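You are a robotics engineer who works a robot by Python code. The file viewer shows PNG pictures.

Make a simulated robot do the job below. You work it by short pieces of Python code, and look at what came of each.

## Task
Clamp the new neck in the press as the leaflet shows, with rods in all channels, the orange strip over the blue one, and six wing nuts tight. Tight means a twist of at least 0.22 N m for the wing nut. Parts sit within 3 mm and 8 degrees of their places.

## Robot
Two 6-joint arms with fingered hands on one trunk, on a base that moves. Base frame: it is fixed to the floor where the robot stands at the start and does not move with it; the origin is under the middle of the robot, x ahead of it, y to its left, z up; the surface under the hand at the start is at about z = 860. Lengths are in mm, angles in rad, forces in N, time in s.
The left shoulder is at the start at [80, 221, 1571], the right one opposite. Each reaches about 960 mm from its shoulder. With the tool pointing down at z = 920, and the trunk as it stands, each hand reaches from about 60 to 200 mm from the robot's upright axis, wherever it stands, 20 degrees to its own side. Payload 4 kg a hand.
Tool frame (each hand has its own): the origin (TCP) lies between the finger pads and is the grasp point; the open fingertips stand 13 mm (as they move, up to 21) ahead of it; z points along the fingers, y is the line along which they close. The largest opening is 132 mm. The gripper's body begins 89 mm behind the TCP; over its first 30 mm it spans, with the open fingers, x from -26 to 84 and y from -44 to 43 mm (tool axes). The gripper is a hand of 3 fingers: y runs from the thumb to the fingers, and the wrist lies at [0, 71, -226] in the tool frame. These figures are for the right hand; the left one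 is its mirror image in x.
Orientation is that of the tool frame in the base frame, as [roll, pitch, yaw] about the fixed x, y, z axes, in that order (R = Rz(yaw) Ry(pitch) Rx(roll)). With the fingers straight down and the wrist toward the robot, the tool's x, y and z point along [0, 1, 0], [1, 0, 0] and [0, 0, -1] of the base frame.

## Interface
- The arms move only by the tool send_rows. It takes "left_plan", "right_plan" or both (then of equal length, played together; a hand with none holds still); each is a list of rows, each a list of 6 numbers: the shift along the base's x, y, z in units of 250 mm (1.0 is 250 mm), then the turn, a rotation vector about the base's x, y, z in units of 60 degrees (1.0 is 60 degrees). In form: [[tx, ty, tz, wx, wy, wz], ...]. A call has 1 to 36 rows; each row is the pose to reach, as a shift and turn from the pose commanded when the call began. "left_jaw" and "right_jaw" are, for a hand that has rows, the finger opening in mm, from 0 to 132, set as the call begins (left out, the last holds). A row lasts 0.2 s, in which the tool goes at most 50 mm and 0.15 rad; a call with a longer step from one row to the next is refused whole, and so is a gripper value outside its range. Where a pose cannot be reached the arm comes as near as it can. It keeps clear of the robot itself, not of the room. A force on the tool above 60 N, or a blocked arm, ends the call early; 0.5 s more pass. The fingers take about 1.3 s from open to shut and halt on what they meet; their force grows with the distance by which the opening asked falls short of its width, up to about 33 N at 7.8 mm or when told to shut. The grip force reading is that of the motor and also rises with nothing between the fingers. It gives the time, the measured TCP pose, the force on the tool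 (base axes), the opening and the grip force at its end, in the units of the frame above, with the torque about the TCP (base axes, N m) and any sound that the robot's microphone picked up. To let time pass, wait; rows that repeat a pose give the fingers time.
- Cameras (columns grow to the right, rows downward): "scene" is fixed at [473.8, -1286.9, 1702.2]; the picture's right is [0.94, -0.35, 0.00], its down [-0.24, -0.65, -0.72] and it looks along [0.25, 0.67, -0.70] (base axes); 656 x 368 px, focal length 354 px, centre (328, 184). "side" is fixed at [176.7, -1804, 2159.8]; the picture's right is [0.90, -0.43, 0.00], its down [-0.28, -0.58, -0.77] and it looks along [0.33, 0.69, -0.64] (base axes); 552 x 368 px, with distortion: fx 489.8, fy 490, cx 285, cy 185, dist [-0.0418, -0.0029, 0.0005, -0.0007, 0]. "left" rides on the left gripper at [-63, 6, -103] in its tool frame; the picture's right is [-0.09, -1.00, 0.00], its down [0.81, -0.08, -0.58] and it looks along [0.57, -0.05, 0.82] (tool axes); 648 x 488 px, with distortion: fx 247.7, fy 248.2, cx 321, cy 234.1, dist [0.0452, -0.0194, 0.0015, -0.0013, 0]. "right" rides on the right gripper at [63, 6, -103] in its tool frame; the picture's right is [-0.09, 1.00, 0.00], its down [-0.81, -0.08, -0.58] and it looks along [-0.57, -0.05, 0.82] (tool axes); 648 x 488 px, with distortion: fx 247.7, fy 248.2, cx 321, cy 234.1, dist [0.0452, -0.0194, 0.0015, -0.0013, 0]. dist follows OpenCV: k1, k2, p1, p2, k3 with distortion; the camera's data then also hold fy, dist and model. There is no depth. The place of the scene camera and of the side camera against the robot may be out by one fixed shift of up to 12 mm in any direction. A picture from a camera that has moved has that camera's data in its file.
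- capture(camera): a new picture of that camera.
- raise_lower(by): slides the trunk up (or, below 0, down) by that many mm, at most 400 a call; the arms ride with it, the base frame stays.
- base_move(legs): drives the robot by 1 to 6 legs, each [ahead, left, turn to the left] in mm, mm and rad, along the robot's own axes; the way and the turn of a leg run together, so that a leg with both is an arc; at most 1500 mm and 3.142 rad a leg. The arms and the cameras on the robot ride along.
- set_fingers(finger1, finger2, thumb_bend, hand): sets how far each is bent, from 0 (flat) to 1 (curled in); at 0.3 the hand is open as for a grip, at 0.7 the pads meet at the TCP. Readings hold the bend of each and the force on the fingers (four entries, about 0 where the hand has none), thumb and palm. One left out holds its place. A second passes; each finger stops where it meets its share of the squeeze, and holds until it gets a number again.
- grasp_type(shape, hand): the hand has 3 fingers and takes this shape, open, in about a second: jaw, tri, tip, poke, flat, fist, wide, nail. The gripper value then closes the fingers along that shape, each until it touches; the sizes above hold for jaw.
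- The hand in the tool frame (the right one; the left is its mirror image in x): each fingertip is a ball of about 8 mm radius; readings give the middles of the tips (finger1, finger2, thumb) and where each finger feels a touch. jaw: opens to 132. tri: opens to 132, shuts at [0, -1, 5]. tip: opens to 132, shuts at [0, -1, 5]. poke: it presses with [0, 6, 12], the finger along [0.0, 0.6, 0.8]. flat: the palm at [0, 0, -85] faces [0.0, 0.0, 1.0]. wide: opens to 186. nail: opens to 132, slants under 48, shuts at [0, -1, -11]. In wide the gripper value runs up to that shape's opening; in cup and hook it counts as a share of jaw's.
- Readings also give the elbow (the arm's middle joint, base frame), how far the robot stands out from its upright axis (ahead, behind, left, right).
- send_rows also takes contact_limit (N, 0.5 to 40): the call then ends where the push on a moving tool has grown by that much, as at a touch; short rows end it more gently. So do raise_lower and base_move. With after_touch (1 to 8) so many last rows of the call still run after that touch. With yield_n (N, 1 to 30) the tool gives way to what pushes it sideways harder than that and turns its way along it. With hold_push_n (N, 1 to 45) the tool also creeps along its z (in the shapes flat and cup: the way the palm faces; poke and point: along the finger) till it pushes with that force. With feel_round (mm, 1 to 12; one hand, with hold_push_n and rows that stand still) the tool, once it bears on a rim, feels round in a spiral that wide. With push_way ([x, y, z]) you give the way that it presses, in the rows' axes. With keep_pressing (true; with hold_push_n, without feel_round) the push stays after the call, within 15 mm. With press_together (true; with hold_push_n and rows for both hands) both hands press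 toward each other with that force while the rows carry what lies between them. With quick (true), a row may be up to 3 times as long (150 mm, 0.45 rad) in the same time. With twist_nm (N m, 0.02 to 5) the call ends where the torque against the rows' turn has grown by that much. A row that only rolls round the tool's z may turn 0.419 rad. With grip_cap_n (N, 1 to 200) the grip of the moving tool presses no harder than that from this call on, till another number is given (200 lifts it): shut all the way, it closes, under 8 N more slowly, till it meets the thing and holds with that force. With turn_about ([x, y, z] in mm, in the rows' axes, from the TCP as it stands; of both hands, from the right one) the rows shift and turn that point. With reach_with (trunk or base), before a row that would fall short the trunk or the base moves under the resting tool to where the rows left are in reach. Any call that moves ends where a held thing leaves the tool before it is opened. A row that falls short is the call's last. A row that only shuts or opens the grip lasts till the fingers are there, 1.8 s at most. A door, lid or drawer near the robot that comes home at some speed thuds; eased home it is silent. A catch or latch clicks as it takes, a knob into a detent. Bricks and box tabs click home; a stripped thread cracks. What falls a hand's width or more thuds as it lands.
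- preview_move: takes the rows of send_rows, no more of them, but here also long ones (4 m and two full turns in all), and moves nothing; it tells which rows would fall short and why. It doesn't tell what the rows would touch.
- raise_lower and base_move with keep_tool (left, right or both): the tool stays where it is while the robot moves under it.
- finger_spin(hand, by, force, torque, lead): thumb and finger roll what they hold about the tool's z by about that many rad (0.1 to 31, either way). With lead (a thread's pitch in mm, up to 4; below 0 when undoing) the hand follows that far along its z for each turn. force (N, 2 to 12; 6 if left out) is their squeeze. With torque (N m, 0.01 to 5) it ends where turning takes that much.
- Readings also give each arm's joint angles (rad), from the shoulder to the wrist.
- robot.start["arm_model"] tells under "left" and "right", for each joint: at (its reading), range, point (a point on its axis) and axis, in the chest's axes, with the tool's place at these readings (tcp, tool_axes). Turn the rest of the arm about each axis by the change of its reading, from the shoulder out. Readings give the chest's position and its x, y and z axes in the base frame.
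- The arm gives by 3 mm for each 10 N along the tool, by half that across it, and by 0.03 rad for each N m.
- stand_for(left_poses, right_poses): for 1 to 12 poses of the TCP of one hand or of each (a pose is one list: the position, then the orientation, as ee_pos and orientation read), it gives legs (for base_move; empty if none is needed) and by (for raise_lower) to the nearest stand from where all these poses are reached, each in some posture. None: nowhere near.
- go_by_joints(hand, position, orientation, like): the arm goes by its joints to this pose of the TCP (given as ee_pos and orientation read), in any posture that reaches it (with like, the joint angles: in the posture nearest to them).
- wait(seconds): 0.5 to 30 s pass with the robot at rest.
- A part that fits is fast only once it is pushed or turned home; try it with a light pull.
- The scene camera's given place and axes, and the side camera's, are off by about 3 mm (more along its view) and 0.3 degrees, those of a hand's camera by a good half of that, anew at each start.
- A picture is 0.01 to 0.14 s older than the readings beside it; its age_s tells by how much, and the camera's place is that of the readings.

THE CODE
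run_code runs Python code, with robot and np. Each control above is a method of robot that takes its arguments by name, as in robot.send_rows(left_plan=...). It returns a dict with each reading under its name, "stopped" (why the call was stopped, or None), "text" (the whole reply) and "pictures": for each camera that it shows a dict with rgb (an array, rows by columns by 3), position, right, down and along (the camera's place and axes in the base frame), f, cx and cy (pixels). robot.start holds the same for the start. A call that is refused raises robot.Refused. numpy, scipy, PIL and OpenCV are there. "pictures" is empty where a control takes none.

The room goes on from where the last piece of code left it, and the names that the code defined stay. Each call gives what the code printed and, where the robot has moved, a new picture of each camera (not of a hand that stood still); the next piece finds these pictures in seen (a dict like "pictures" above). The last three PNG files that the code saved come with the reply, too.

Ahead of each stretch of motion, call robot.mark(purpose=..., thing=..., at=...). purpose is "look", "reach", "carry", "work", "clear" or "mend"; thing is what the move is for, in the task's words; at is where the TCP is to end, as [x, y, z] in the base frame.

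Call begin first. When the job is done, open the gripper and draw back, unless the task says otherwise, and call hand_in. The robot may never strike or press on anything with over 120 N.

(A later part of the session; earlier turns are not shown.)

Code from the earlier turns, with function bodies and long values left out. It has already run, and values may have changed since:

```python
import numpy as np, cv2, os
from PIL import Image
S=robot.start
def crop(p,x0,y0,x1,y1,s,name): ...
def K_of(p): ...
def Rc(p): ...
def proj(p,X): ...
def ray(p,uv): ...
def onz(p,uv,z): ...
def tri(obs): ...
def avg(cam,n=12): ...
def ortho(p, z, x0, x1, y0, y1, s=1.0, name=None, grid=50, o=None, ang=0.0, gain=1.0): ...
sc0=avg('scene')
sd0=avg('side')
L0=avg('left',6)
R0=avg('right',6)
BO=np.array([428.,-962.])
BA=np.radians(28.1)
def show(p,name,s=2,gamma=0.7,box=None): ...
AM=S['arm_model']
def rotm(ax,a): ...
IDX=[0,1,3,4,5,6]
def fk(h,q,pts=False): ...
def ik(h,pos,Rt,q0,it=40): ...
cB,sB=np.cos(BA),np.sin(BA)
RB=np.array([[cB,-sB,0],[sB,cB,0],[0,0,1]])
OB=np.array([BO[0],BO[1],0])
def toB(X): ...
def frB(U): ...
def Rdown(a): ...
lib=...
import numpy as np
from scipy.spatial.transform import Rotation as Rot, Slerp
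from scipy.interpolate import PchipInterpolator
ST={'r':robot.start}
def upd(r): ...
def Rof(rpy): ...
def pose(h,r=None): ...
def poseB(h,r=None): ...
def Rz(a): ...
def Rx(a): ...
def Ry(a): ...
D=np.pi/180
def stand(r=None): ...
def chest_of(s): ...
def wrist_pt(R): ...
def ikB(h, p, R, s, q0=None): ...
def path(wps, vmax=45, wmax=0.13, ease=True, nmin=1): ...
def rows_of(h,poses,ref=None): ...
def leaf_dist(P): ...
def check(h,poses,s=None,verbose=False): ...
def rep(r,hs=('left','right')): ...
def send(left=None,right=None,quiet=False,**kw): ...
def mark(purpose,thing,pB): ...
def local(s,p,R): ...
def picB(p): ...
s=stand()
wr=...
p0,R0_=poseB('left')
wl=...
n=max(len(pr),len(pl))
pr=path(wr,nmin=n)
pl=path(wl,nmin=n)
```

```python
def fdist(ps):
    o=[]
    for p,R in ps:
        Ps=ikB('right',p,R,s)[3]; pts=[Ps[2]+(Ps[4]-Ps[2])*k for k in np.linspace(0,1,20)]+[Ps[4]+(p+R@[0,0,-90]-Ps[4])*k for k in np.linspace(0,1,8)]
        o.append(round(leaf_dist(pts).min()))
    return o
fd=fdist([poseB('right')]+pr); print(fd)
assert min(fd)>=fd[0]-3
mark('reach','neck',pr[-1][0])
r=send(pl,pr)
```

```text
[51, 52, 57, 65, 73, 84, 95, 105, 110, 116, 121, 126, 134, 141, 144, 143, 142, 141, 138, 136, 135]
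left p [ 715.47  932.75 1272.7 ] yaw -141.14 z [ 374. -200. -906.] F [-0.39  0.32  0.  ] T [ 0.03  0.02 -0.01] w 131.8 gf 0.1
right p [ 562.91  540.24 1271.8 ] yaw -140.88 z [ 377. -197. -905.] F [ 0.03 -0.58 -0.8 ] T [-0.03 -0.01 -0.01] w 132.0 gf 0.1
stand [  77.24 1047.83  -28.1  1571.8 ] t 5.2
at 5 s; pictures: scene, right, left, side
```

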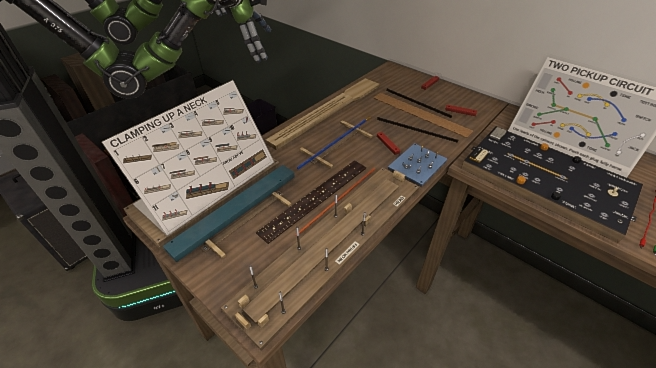

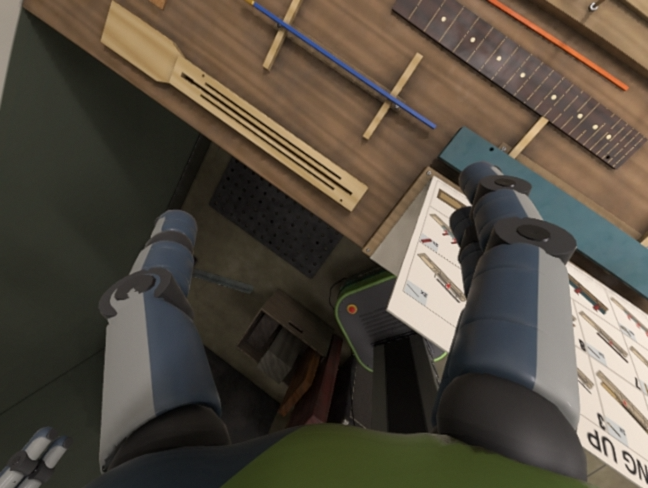

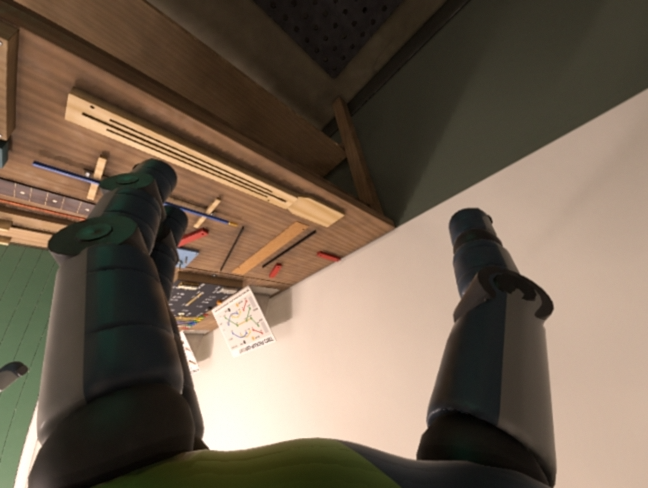

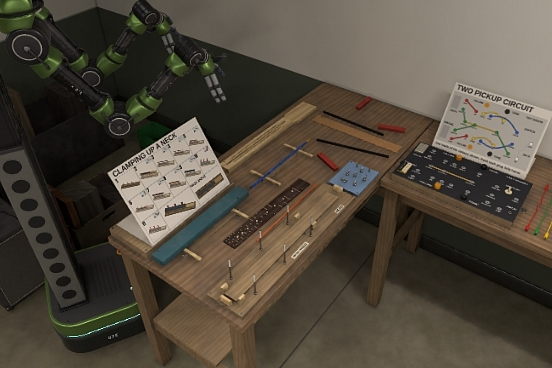

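```python
PIC={}
def snap(name,cam,n=6):
    p=picB(avg(cam,n)); p['st']=ST['r']; PIC[name]=p; return p
PIC['sc0']=picB(sc0);PIC['sd0']=picB(sd0);PIC['R0']=picB(R0);PIC['L0']=picB(L0)
snap('R1','right');snap('L1','left')
def leg_to(s0,s1):
    # one leg (arc) from stand s0 to s1
    d=Rz(-s0[2]*D)@np.array([s1[0]-s0[0],s1[1]-s0[1],0]); th=(s1[2]-s0[2])*D
    if abs(th)<1e-4: return [float(d[0]),float(d[1]),0.]
    M=np.array([[np.sin(th),-(1-np.cos(th))],[1-np.cos(th),np.sin(th)]])/th
    v=np.linalg.solve(M,d[:2]); return [float(v[0]),float(v[1]),float(th)]
s=stand(); s1=[-400,1040,s[2]]
mark('reach','neck',poseB('right')[0]+[s1[0]-s[0],s1[1]-s[1],0])
r=upd(robot.base_move(legs=[leg_to(s,s1)])); rep(r); print(r['text'][-600:])
snap('R2','right');snap('L2','left')
ortho(PIC['R2'],0,-2000,1000,-1200,2000,0.35,'a.png',200,gain=1.6)
```

```text
left p [ 241.65  928.98 1271.4 ] yaw -141.18 z [ 372. -201. -906.] F [-0.85  0.11 -0.4 ] T [-0.01  0.   -0.03] w 131.8 gf 0.1
right p [  87.61  536.47 1271.  ] yaw -140.94 z [ 377. -198. -905.] F [-0.21  0.68  0.5 ] T [ 0.02 -0.    0.02] w 132.0 gf 0.2
stand [-403.35 1048.58  -27.93 1570.2 ] t 9.0
 [0.02, 0.01, 0.02]
right_width: 132.0
right_finger_force: 0.2
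right_shape: jaw
right_bend: [0.3, 0.3, 0.3]
right_finger forces: [0.0, 0.0, 0.1, 0.1, 0.1, 0.0]
right_fingertips: [[11.7, 73.9, 4.6], [-13.0, 74.3, 5.5], [0.0, -74.5, 3.9]]
right_joint angles: [0.138, 0.452, 0.0, 1.901, 0.719, -1.632, 2.042]
right_elbow: [-141.6, -474.7, 1249.6]
trunk travel left (down, up): [-823.0, 17.0]
robot x, y, heading: [-421.7, -227.0, 0.003]
stands out: [715.0, 290.0, 305.0, 342.0]
chest position: [-412.4, -227.5, 1570.2]
chest axes: [[1.0, -0.0009, -0.0034], [0.0009, 1.0, 0.0001], [0.0034, -0.0001, 1.0]]
at 9 s; pictures: scene, right, left, side, a.png
```

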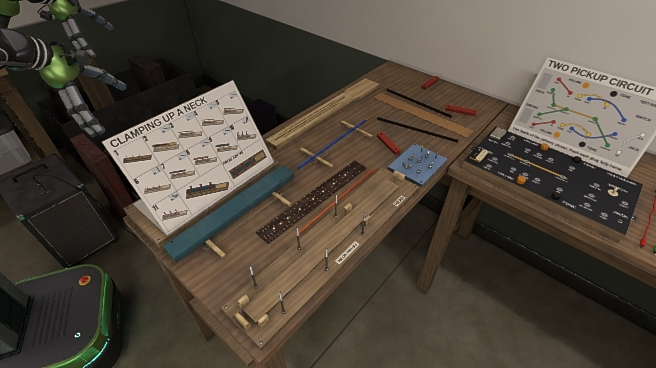

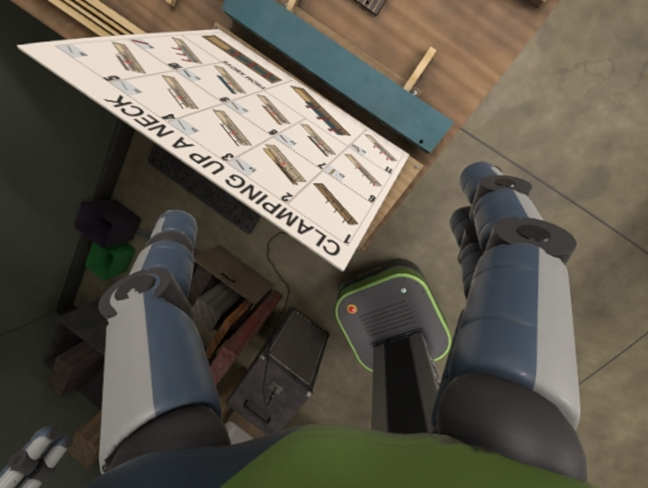

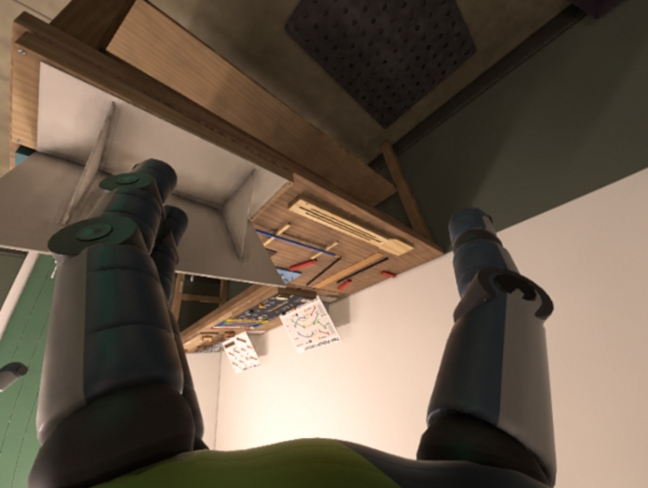

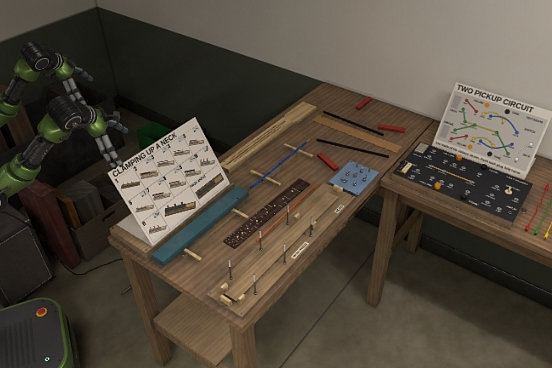

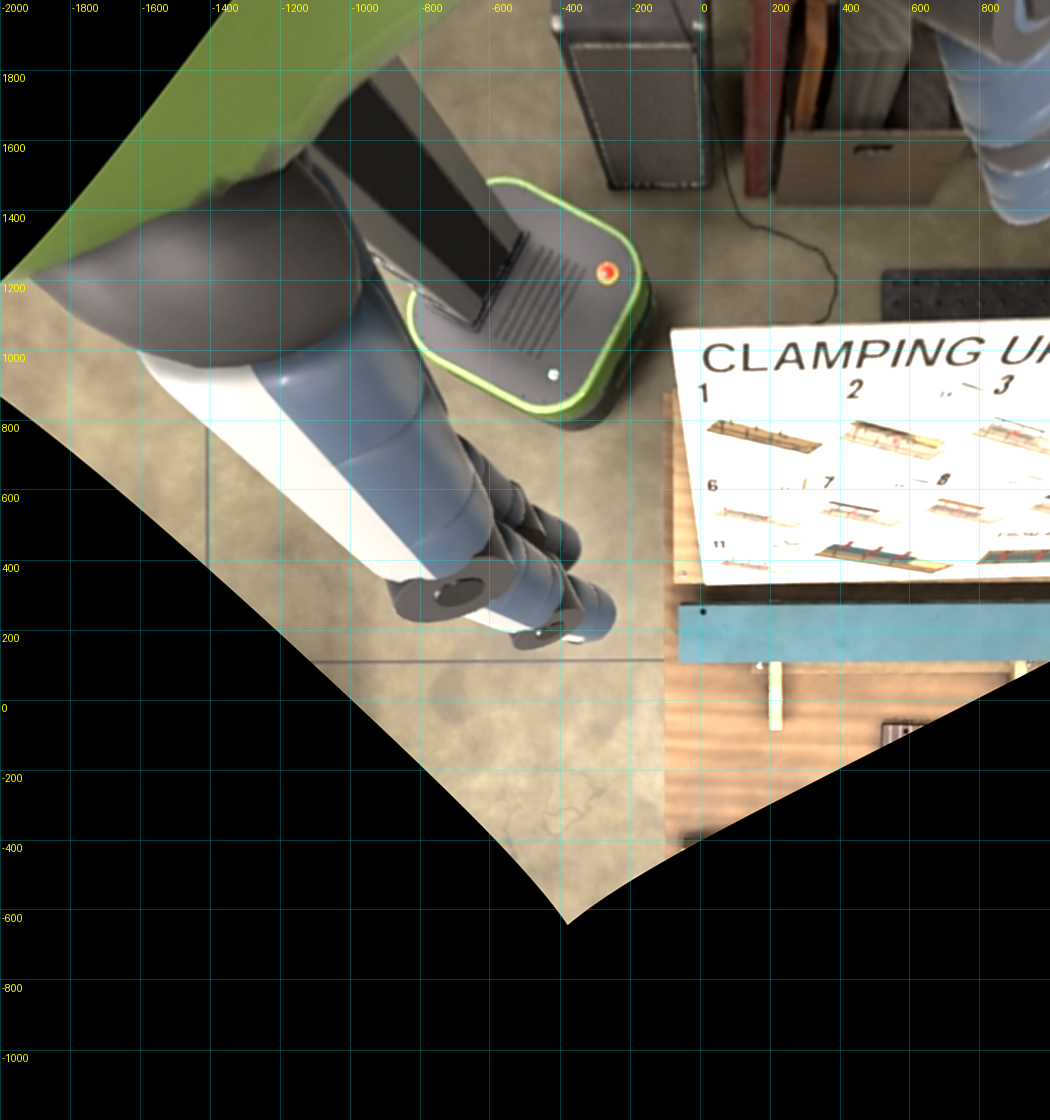

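```python
def stand(r=None):
    r=r or ST['r']; c=toB(r['chest position']); ax=r['chest axes'][0]; t=np.arctan2(ax[1],ax[0])-BA
    o=c-Rz(t)@np.array([3.6,1.5,0]); return np.array([o[0],o[1],t/D,c[2]])
def rect(p,quad,W,H,name,rot=False,gamma=1.):
    K,d=K_of(p); q=cv2.undistortPoints(np.array(quad,float).reshape(-1,1,2),K,d).reshape(-1,2).astype(np.float32)
    Hm=cv2.getPerspectiveTransform(np.float32([[0,0],[W,0],[W,H],[0,H]]),q)
    X,Y=np.meshgrid(np.arange(W),np.arange(H)); n=np.stack([X,Y,np.ones_like(X)],-1)@Hm.T; n=n/n[...,2:]
    uv=proj(p,n@Rc(p)*100+p['position']).astype(np.float32)
    im=cv2.remap(p['rgb'],uv[...,0],uv[...,1],cv2.INTER_CUBIC); im=(255*(im/255.)**gamma).astype(np.uint8)
    Image.fromarray(im).save(name); return im
p=snap('R2','right',16)
im=rect(p,[(343,270),(18,46),(216,29),(408,153)],1500,1130,'a.png',gamma=1.3)
```

```text
at 9 s; pictures: a.png
```

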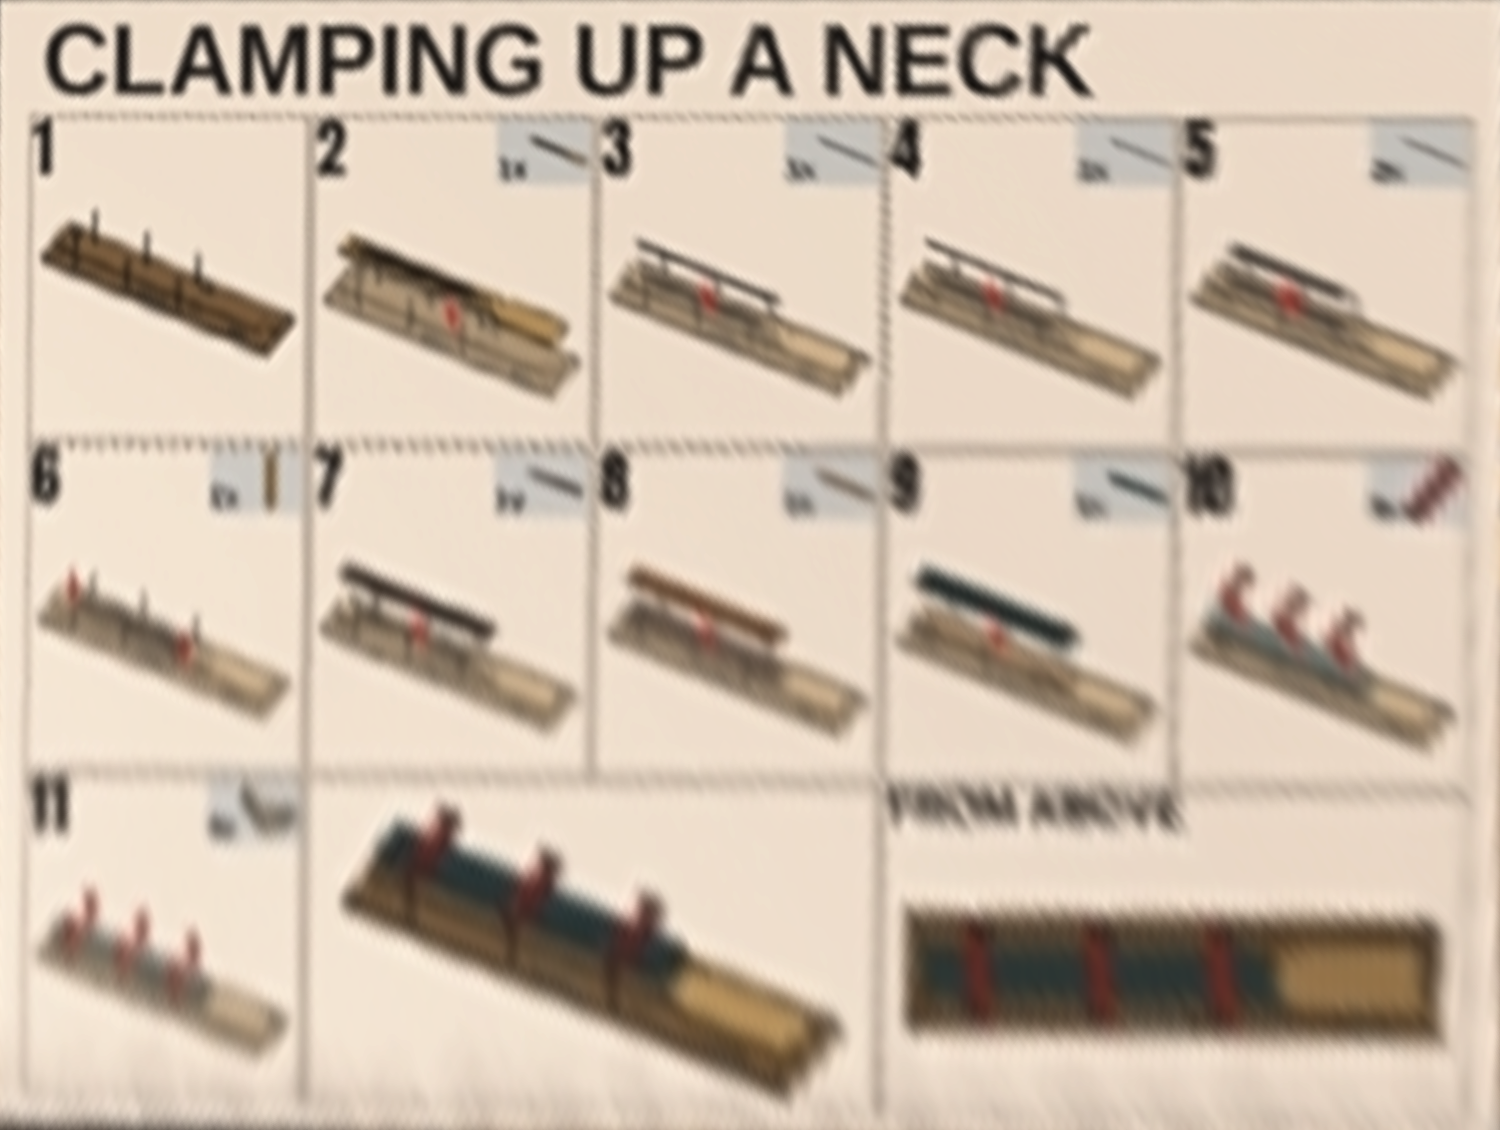

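```python
def arc_pts(s0,leg,n=20):
    o=[]
    for k in np.linspace(0,1,n+1)[1:]:
        th=leg[2]*k
        M=np.eye(2) if abs(th)<1e-6 else np.array([[np.sin(th),-(1-np.cos(th))],[1-np.cos(th),np.sin(th)]])/th
        d=M@(np.array(leg[:2])*k); w=Rz(s0[2]*D)@np.r_[d,0]
        o.append([s0[0]+w[0],s0[1]+w[1],s0[2]+th/D,s0[3]])
    return o
def base_gap(s):
    # gap of the base outline to legs / shelf, and of the column to the bench tops
    Q=Rz(s[2]*D)[:2,:2]; t=np.linspace(0,2*np.pi,80)
    out=np.c_[np.sign(np.cos(t))*170+120*np.cos(t),np.sign(np.sin(t))*150+120*np.sin(t)]
    out=np.concatenate([a+(b-a)*np.linspace(0,1,8)[:,None] for a,b in zip(out[:-1],out[1:])])@Q.T+s[:2]
    col=np.array([[x,y] for x in (-250,-90) for y in np.linspace(-110,110,7)])@Q.T+s[:2]
    def bd(Pp,b): return np.hypot(np.maximum(0,np.maximum(b[0]-Pp[:,0],Pp[:,0]-b[1])),np.maximum(0,np.maximum(b[2]-Pp[:,1],Pp[:,1]-b[3]))).min()
    g=[bd(out,b) for b in [(10,90,10,90),(10,1450,205,640),(895,975,-100,-15),(-300,30,1460,1800)]]
    return np.round(g+[bd(col,b) for b in [(0,1450,0,645),(845,1450,-1500,0)]])
def carry_pose(pR,s0,s1):
    Q=Rz((s1[2]-s0[2])*D); return Q@(pR[0]-[s0[0],s0[1],0])+[s1[0],s1[1],s1[3]-s0[3]],Q@pR[1]
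def drive(ss,go=True,purpose='reach',thing='neck',hand='right',**kw):
    s0=stand(); s=s0; legs=[]; gm=np.full(6,9999.); 
    wl=[999,999]
    for t in ss:
        lg=leg_to(s,t); legs.append(lg)
        for x in arc_pts(s,lg):
            gm=np.minimum(gm,base_gap(np.array(x)))
            for j,h in enumerate(('left','right')):
                import io,contextlib
                with contextlib.redirect_stdout(io.StringIO()): w=check(h,[carry_pose(poseB(h),s0,x)],x)
                wl[j]=min(wl[j],w[2])
        s=np.array(list(t[:3])+[s0[3]])
    print('legs',np.round(legs,3).tolist(),'gaps leg/shelf/leg2/amp/col/col2',gm,'leaflet gap',np.round(wl))
    if go:
        mark(purpose,thing,carry_pose(poseB(hand),s0,s)[0])
        r=upd(robot.base_move(legs=legs,**kw)); rep(r); return r
drive([[-470,500,-15],[-420,-130,25]],go=False)
```

```text
legs [[134.611, -533.192, 0.23], [-5.203, -644.979, 0.698]] gaps leg/shelf/leg2/amp/col/col2 [ 168.  153.  982.  172.  526. 1300.] leaflet gap [ 69. 109.]
at 9 s; pictures: none, as the robot has not moved
```

```python
r=drive([[-470,500,-15],[-420,-130,25]])
snap('R3','right');snap('L3','left')
ortho(PIC['R3'],0,-1400,1600,-1800,800,0.35,'a.png',200,gain=1.6)
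```

```text
legs [[134.611, -533.192, 0.23], [-5.203, -644.979, 0.698]] gaps leg/shelf/leg2/amp/col/col2 [ 168.  153.  982.  172.  526. 1300.] leaflet gap [ 69. 109.]
left p [  49.46  322.98 1271.2 ] yaw -88.02 z [ 383.  177. -907.] F [-0.08  0.49 -1.  ] T [-0.   -0.02  0.03] w 131.8 gf 0.1
right p [ 273.05  -34.47 1272.2 ] yaw -87.83 z [ 385.  182. -905.] F [ 0.41  0.12 -0.2 ] T [ 0.01  0.03 -0.01] w 132.0 gf 0.0
stand [-425.52 -121.02   25.02 1570.1 ] t 15.9
at 16 s; pictures: scene, right, left, side, a.png
```

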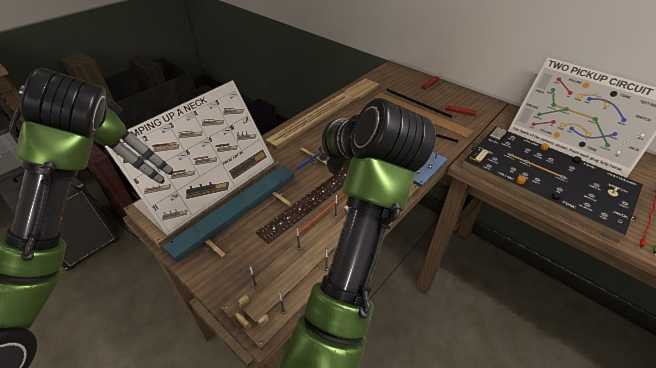

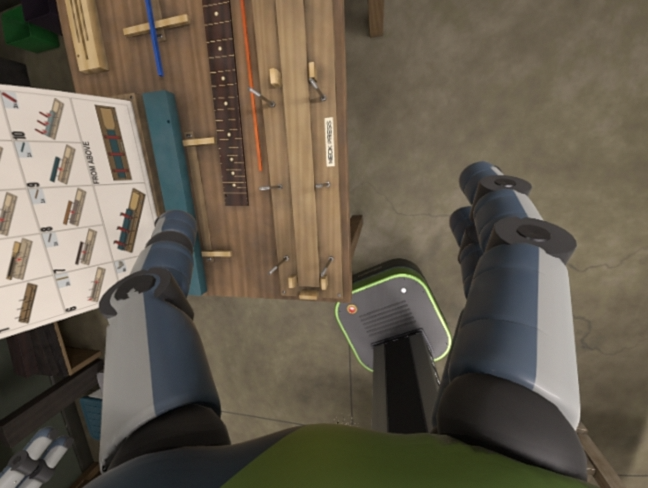

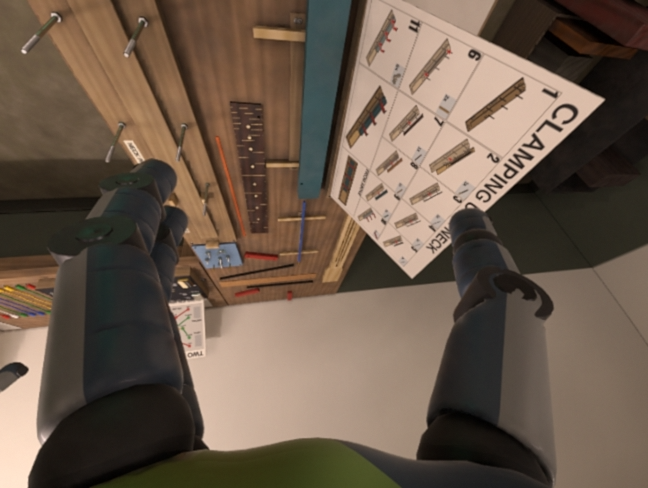

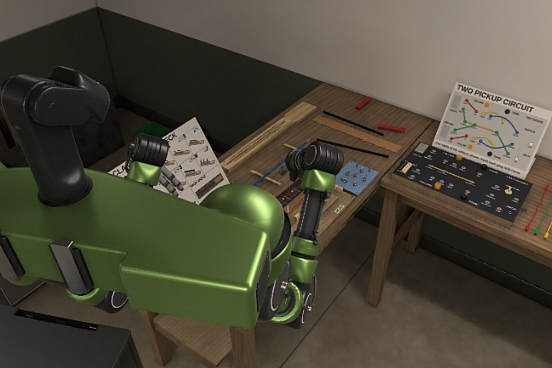

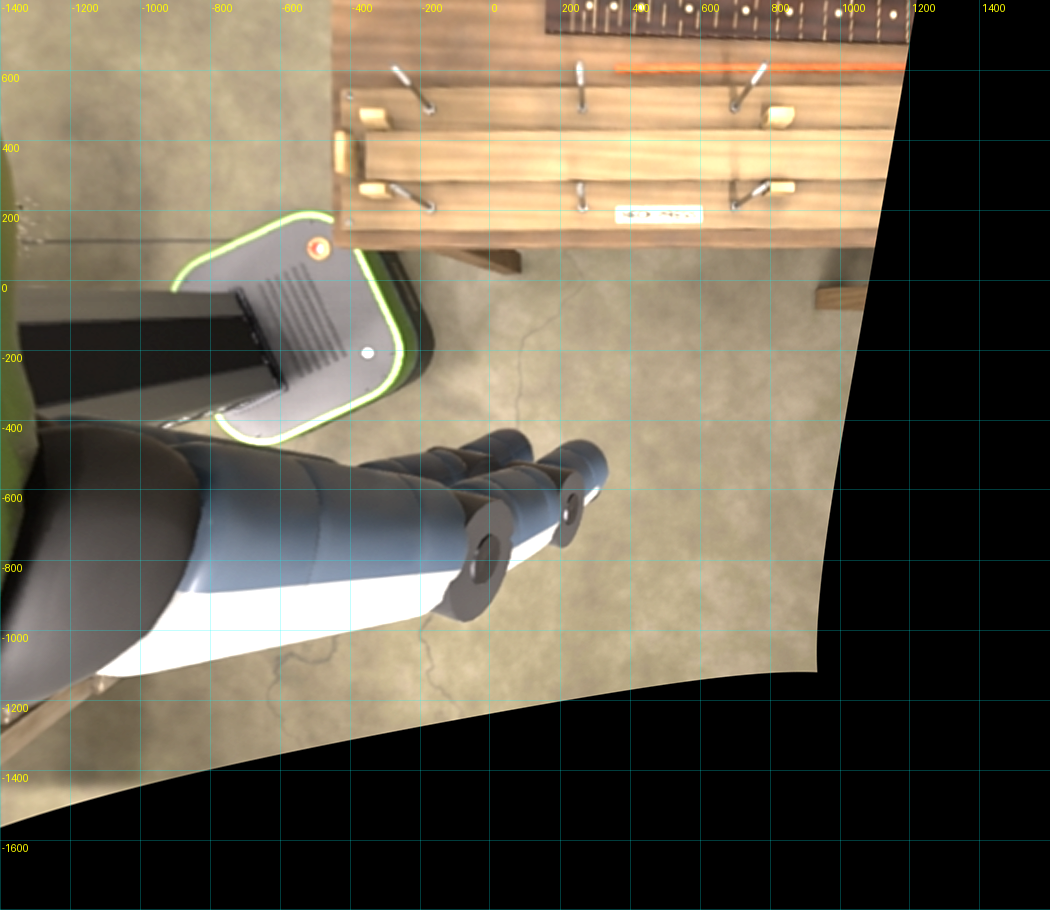

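```python
ortho(PIC['R1'],885,500,1240,340,640,2,'a.png',50,gain=1.1)
ortho(PIC['R3'],880,0,740,0,320,2,'b.png',50,gain=1.1)
rect(PIC['L3'],[(605,99),(413,278),(331,192),(372,-12)],1500,1130,'c.png',gamma=1.3);
```

```text
at 16 s; pictures: a.png, b.png, c.png
```

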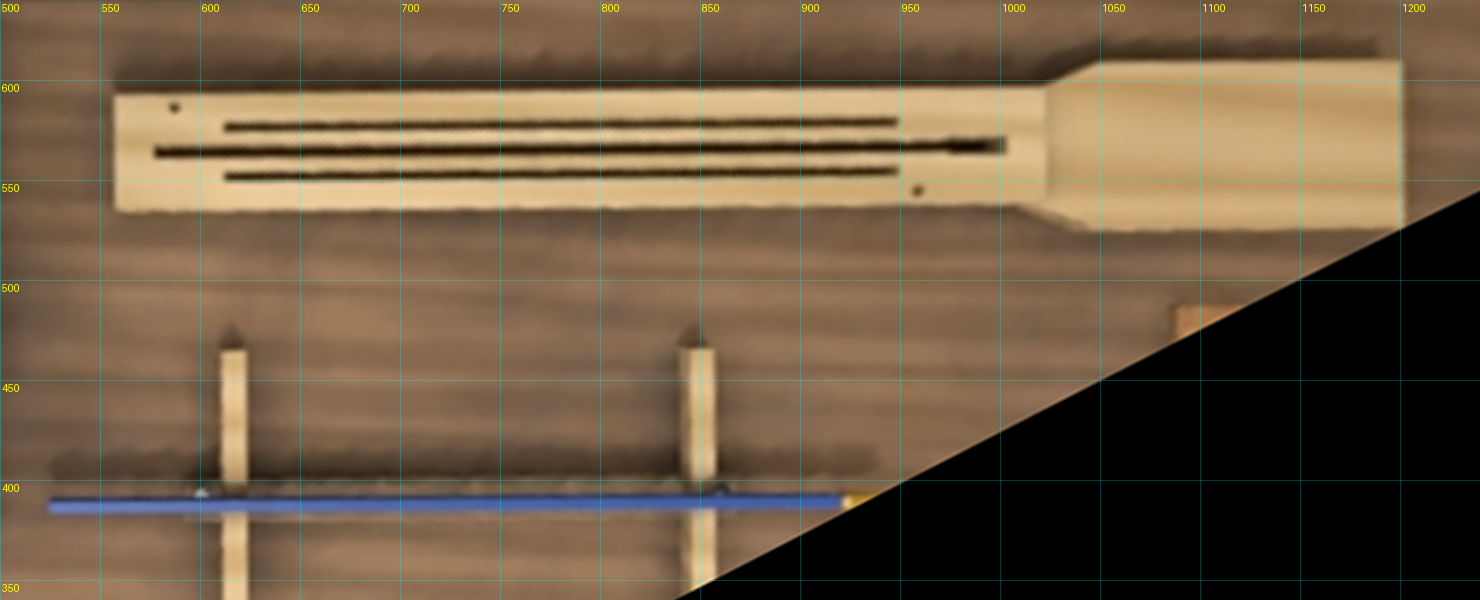

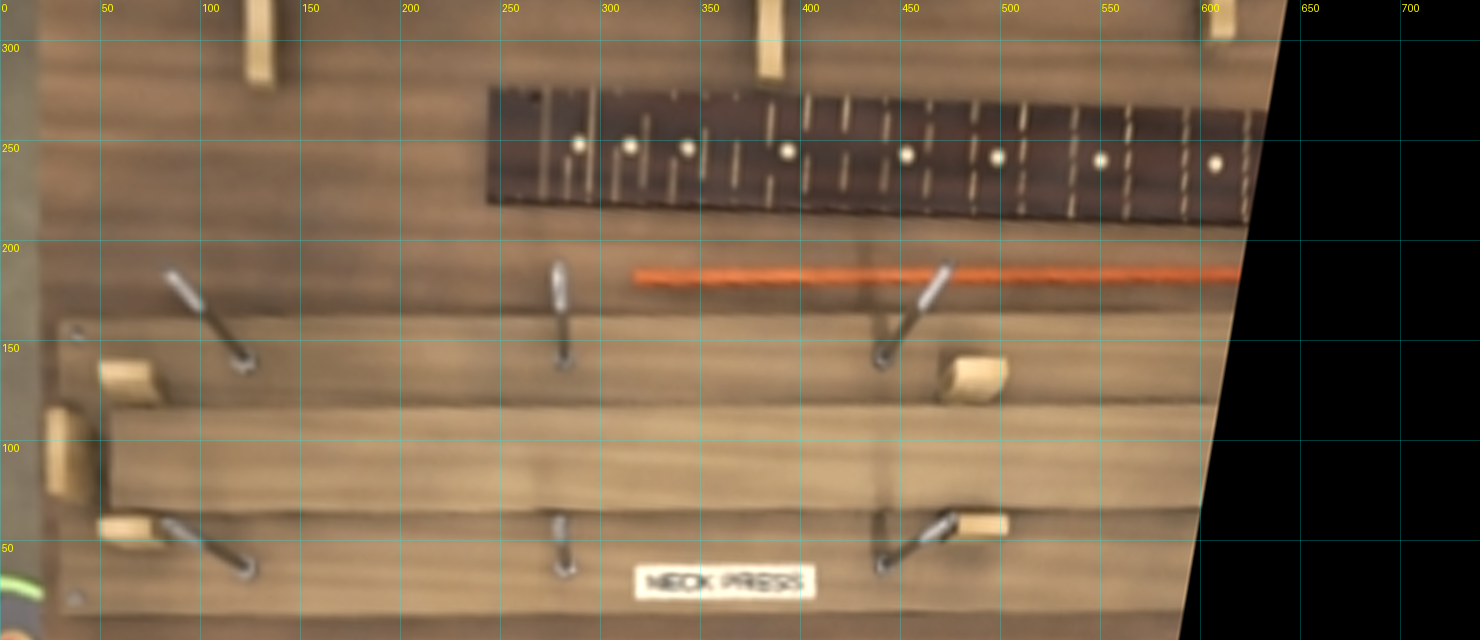

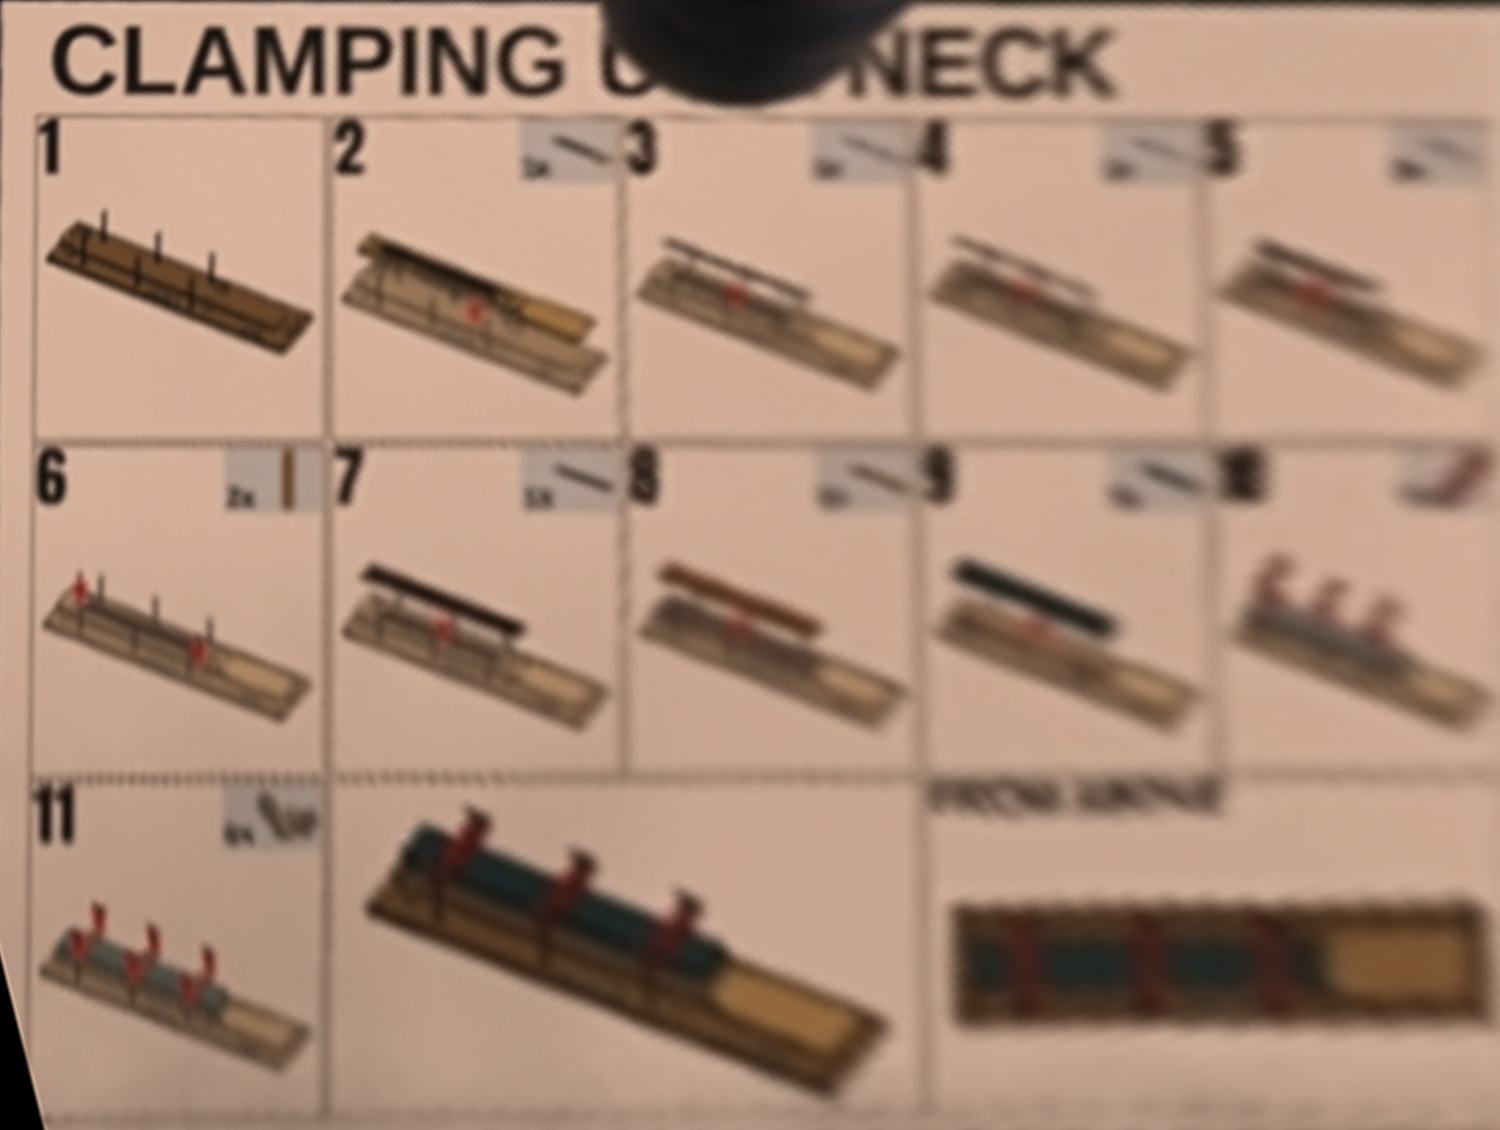

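```python
Rm90=Rdown(-90*D)
for nm,s_,p_ in [('pick',[530,-190,90,1450],[870,567,873]),('pick up',[530,-190,90,1450],[860,520,1030]),('pick',[530,-190,90,1480],[870,567,873]),('place',[60,-400,90,1450],[368,90,905]),('place up',[60,-400,90,1450],[368,90,1030])]:
    q,mg,sl,Ps=ikB('right',p_,Rm90,s_); print(nm,s_,q[IDX],round(mg,2),round(sl),Ps[2])
r=drive([[-130,-430,60],[330,-400,85],[530,-190,90]])
snap('R4','right');snap('L4','left',12)
```

```text
pick [530, -190, 90, 1450] [ 0.2   0.81  0.5   0.21 -0.64  2.82] 0.18 8 [ 807.23  180.97 1221.16]
pick up [530, -190, 90, 1450] [ 0.19  0.59  1.36  0.13 -1.27  2.95] 0.05 116 [ 795.64  124.73 1161.35]
pick [530, -190, 90, 1480] [ 0.2   0.91  0.22  0.28 -0.46  2.74] 0.19 -8 [ 811.38  201.54 1281.45]
place [60, -400, 90, 1450] [ 0.25 -0.07  1.91  0.18 -1.17  2.87] 0.13 245 [ 282.01 -309.03 1074.04]
place up [60, -400, 90, 1450] [ 0.25  0.05  2.17  0.16 -1.54  2.94] 0.06 318 [ 293.23 -265.91 1078.3 ]
legs [[9.213, -434.168, 0.611], [168.268, -433.116, 0.436], [218.593, -190.71, 0.087]] gaps leg/shelf/leg2/amp/col/col2 [ 115.  105.   95. 1270.  280.  205.] leaflet gap [170. 246.]
left p [ 340.4   422.24 1272.8 ] yaw -23.58 z [   4.  423. -906.] F [-0.12  0.41 -0.4 ] T [ 0.02 -0.    0.02] w 131.8 gf 0.0
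right p [ 759.42  469.21 1272.  ] yaw -23.25 z [   0.  424. -906.] F [-0.52  0.73  0.1 ] T [-0.   -0.02 -0.01] w 132.0 gf 0.1
stand [ 536.07 -197.91   89.58 1570.7 ] t 23.7
at 24 s; pictures: scene, right, left, side
```

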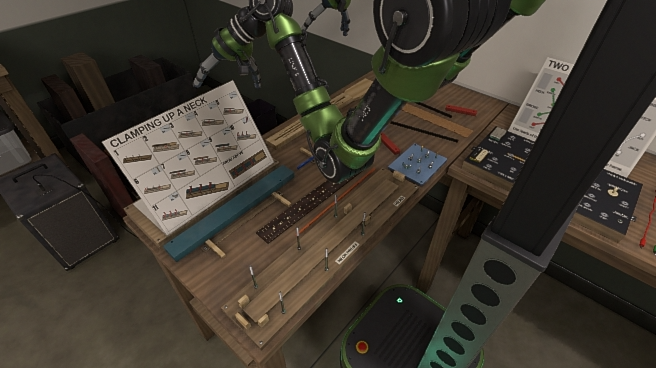

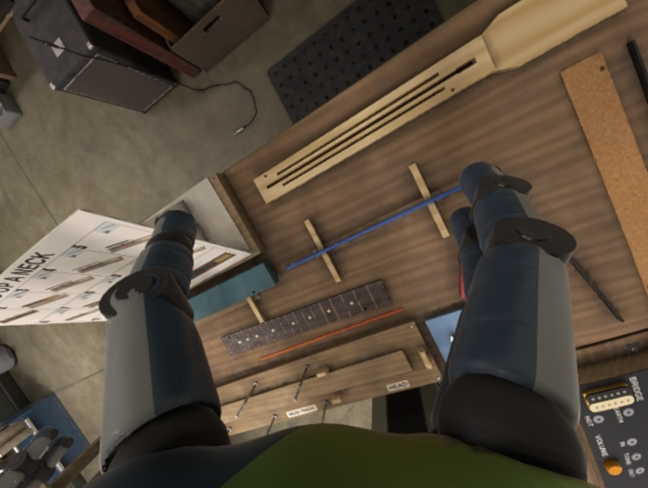

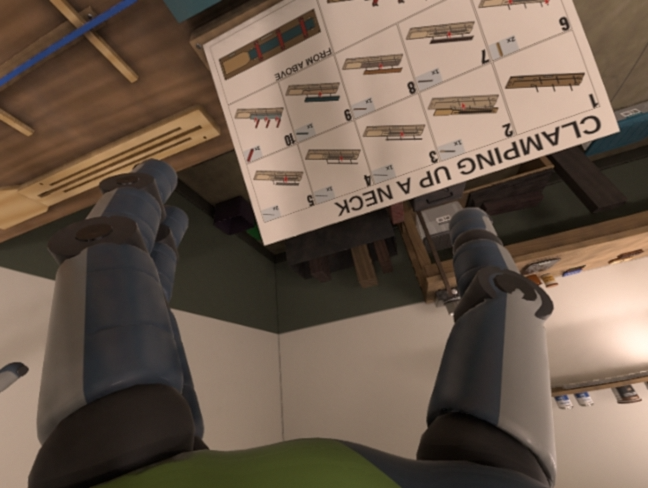

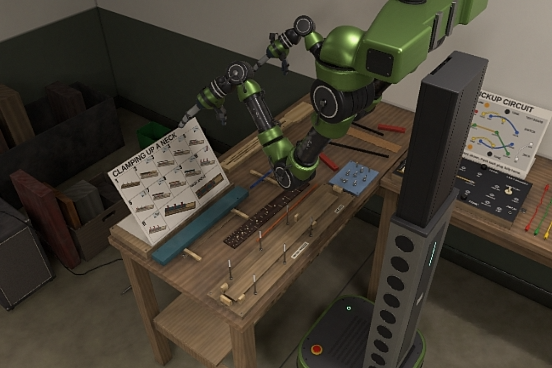

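```python
im=PIC['L4']['rgb'][0:250,195:625][::-1,::-1]
Image.fromarray(im).resize((430*4-200,int(250*(430*4-200)/430)),Image.LANCZOS).save('a.png')
ortho(PIC['R4'],885,500,1240,200,640,2,'b.png',50,gain=1.1)
ortho(PIC['R4'],880,0,800,0,320,1.8,'c.png',50,gain=1.1);
```

```text
at 24 s; pictures: a.png, b.png, c.png
```

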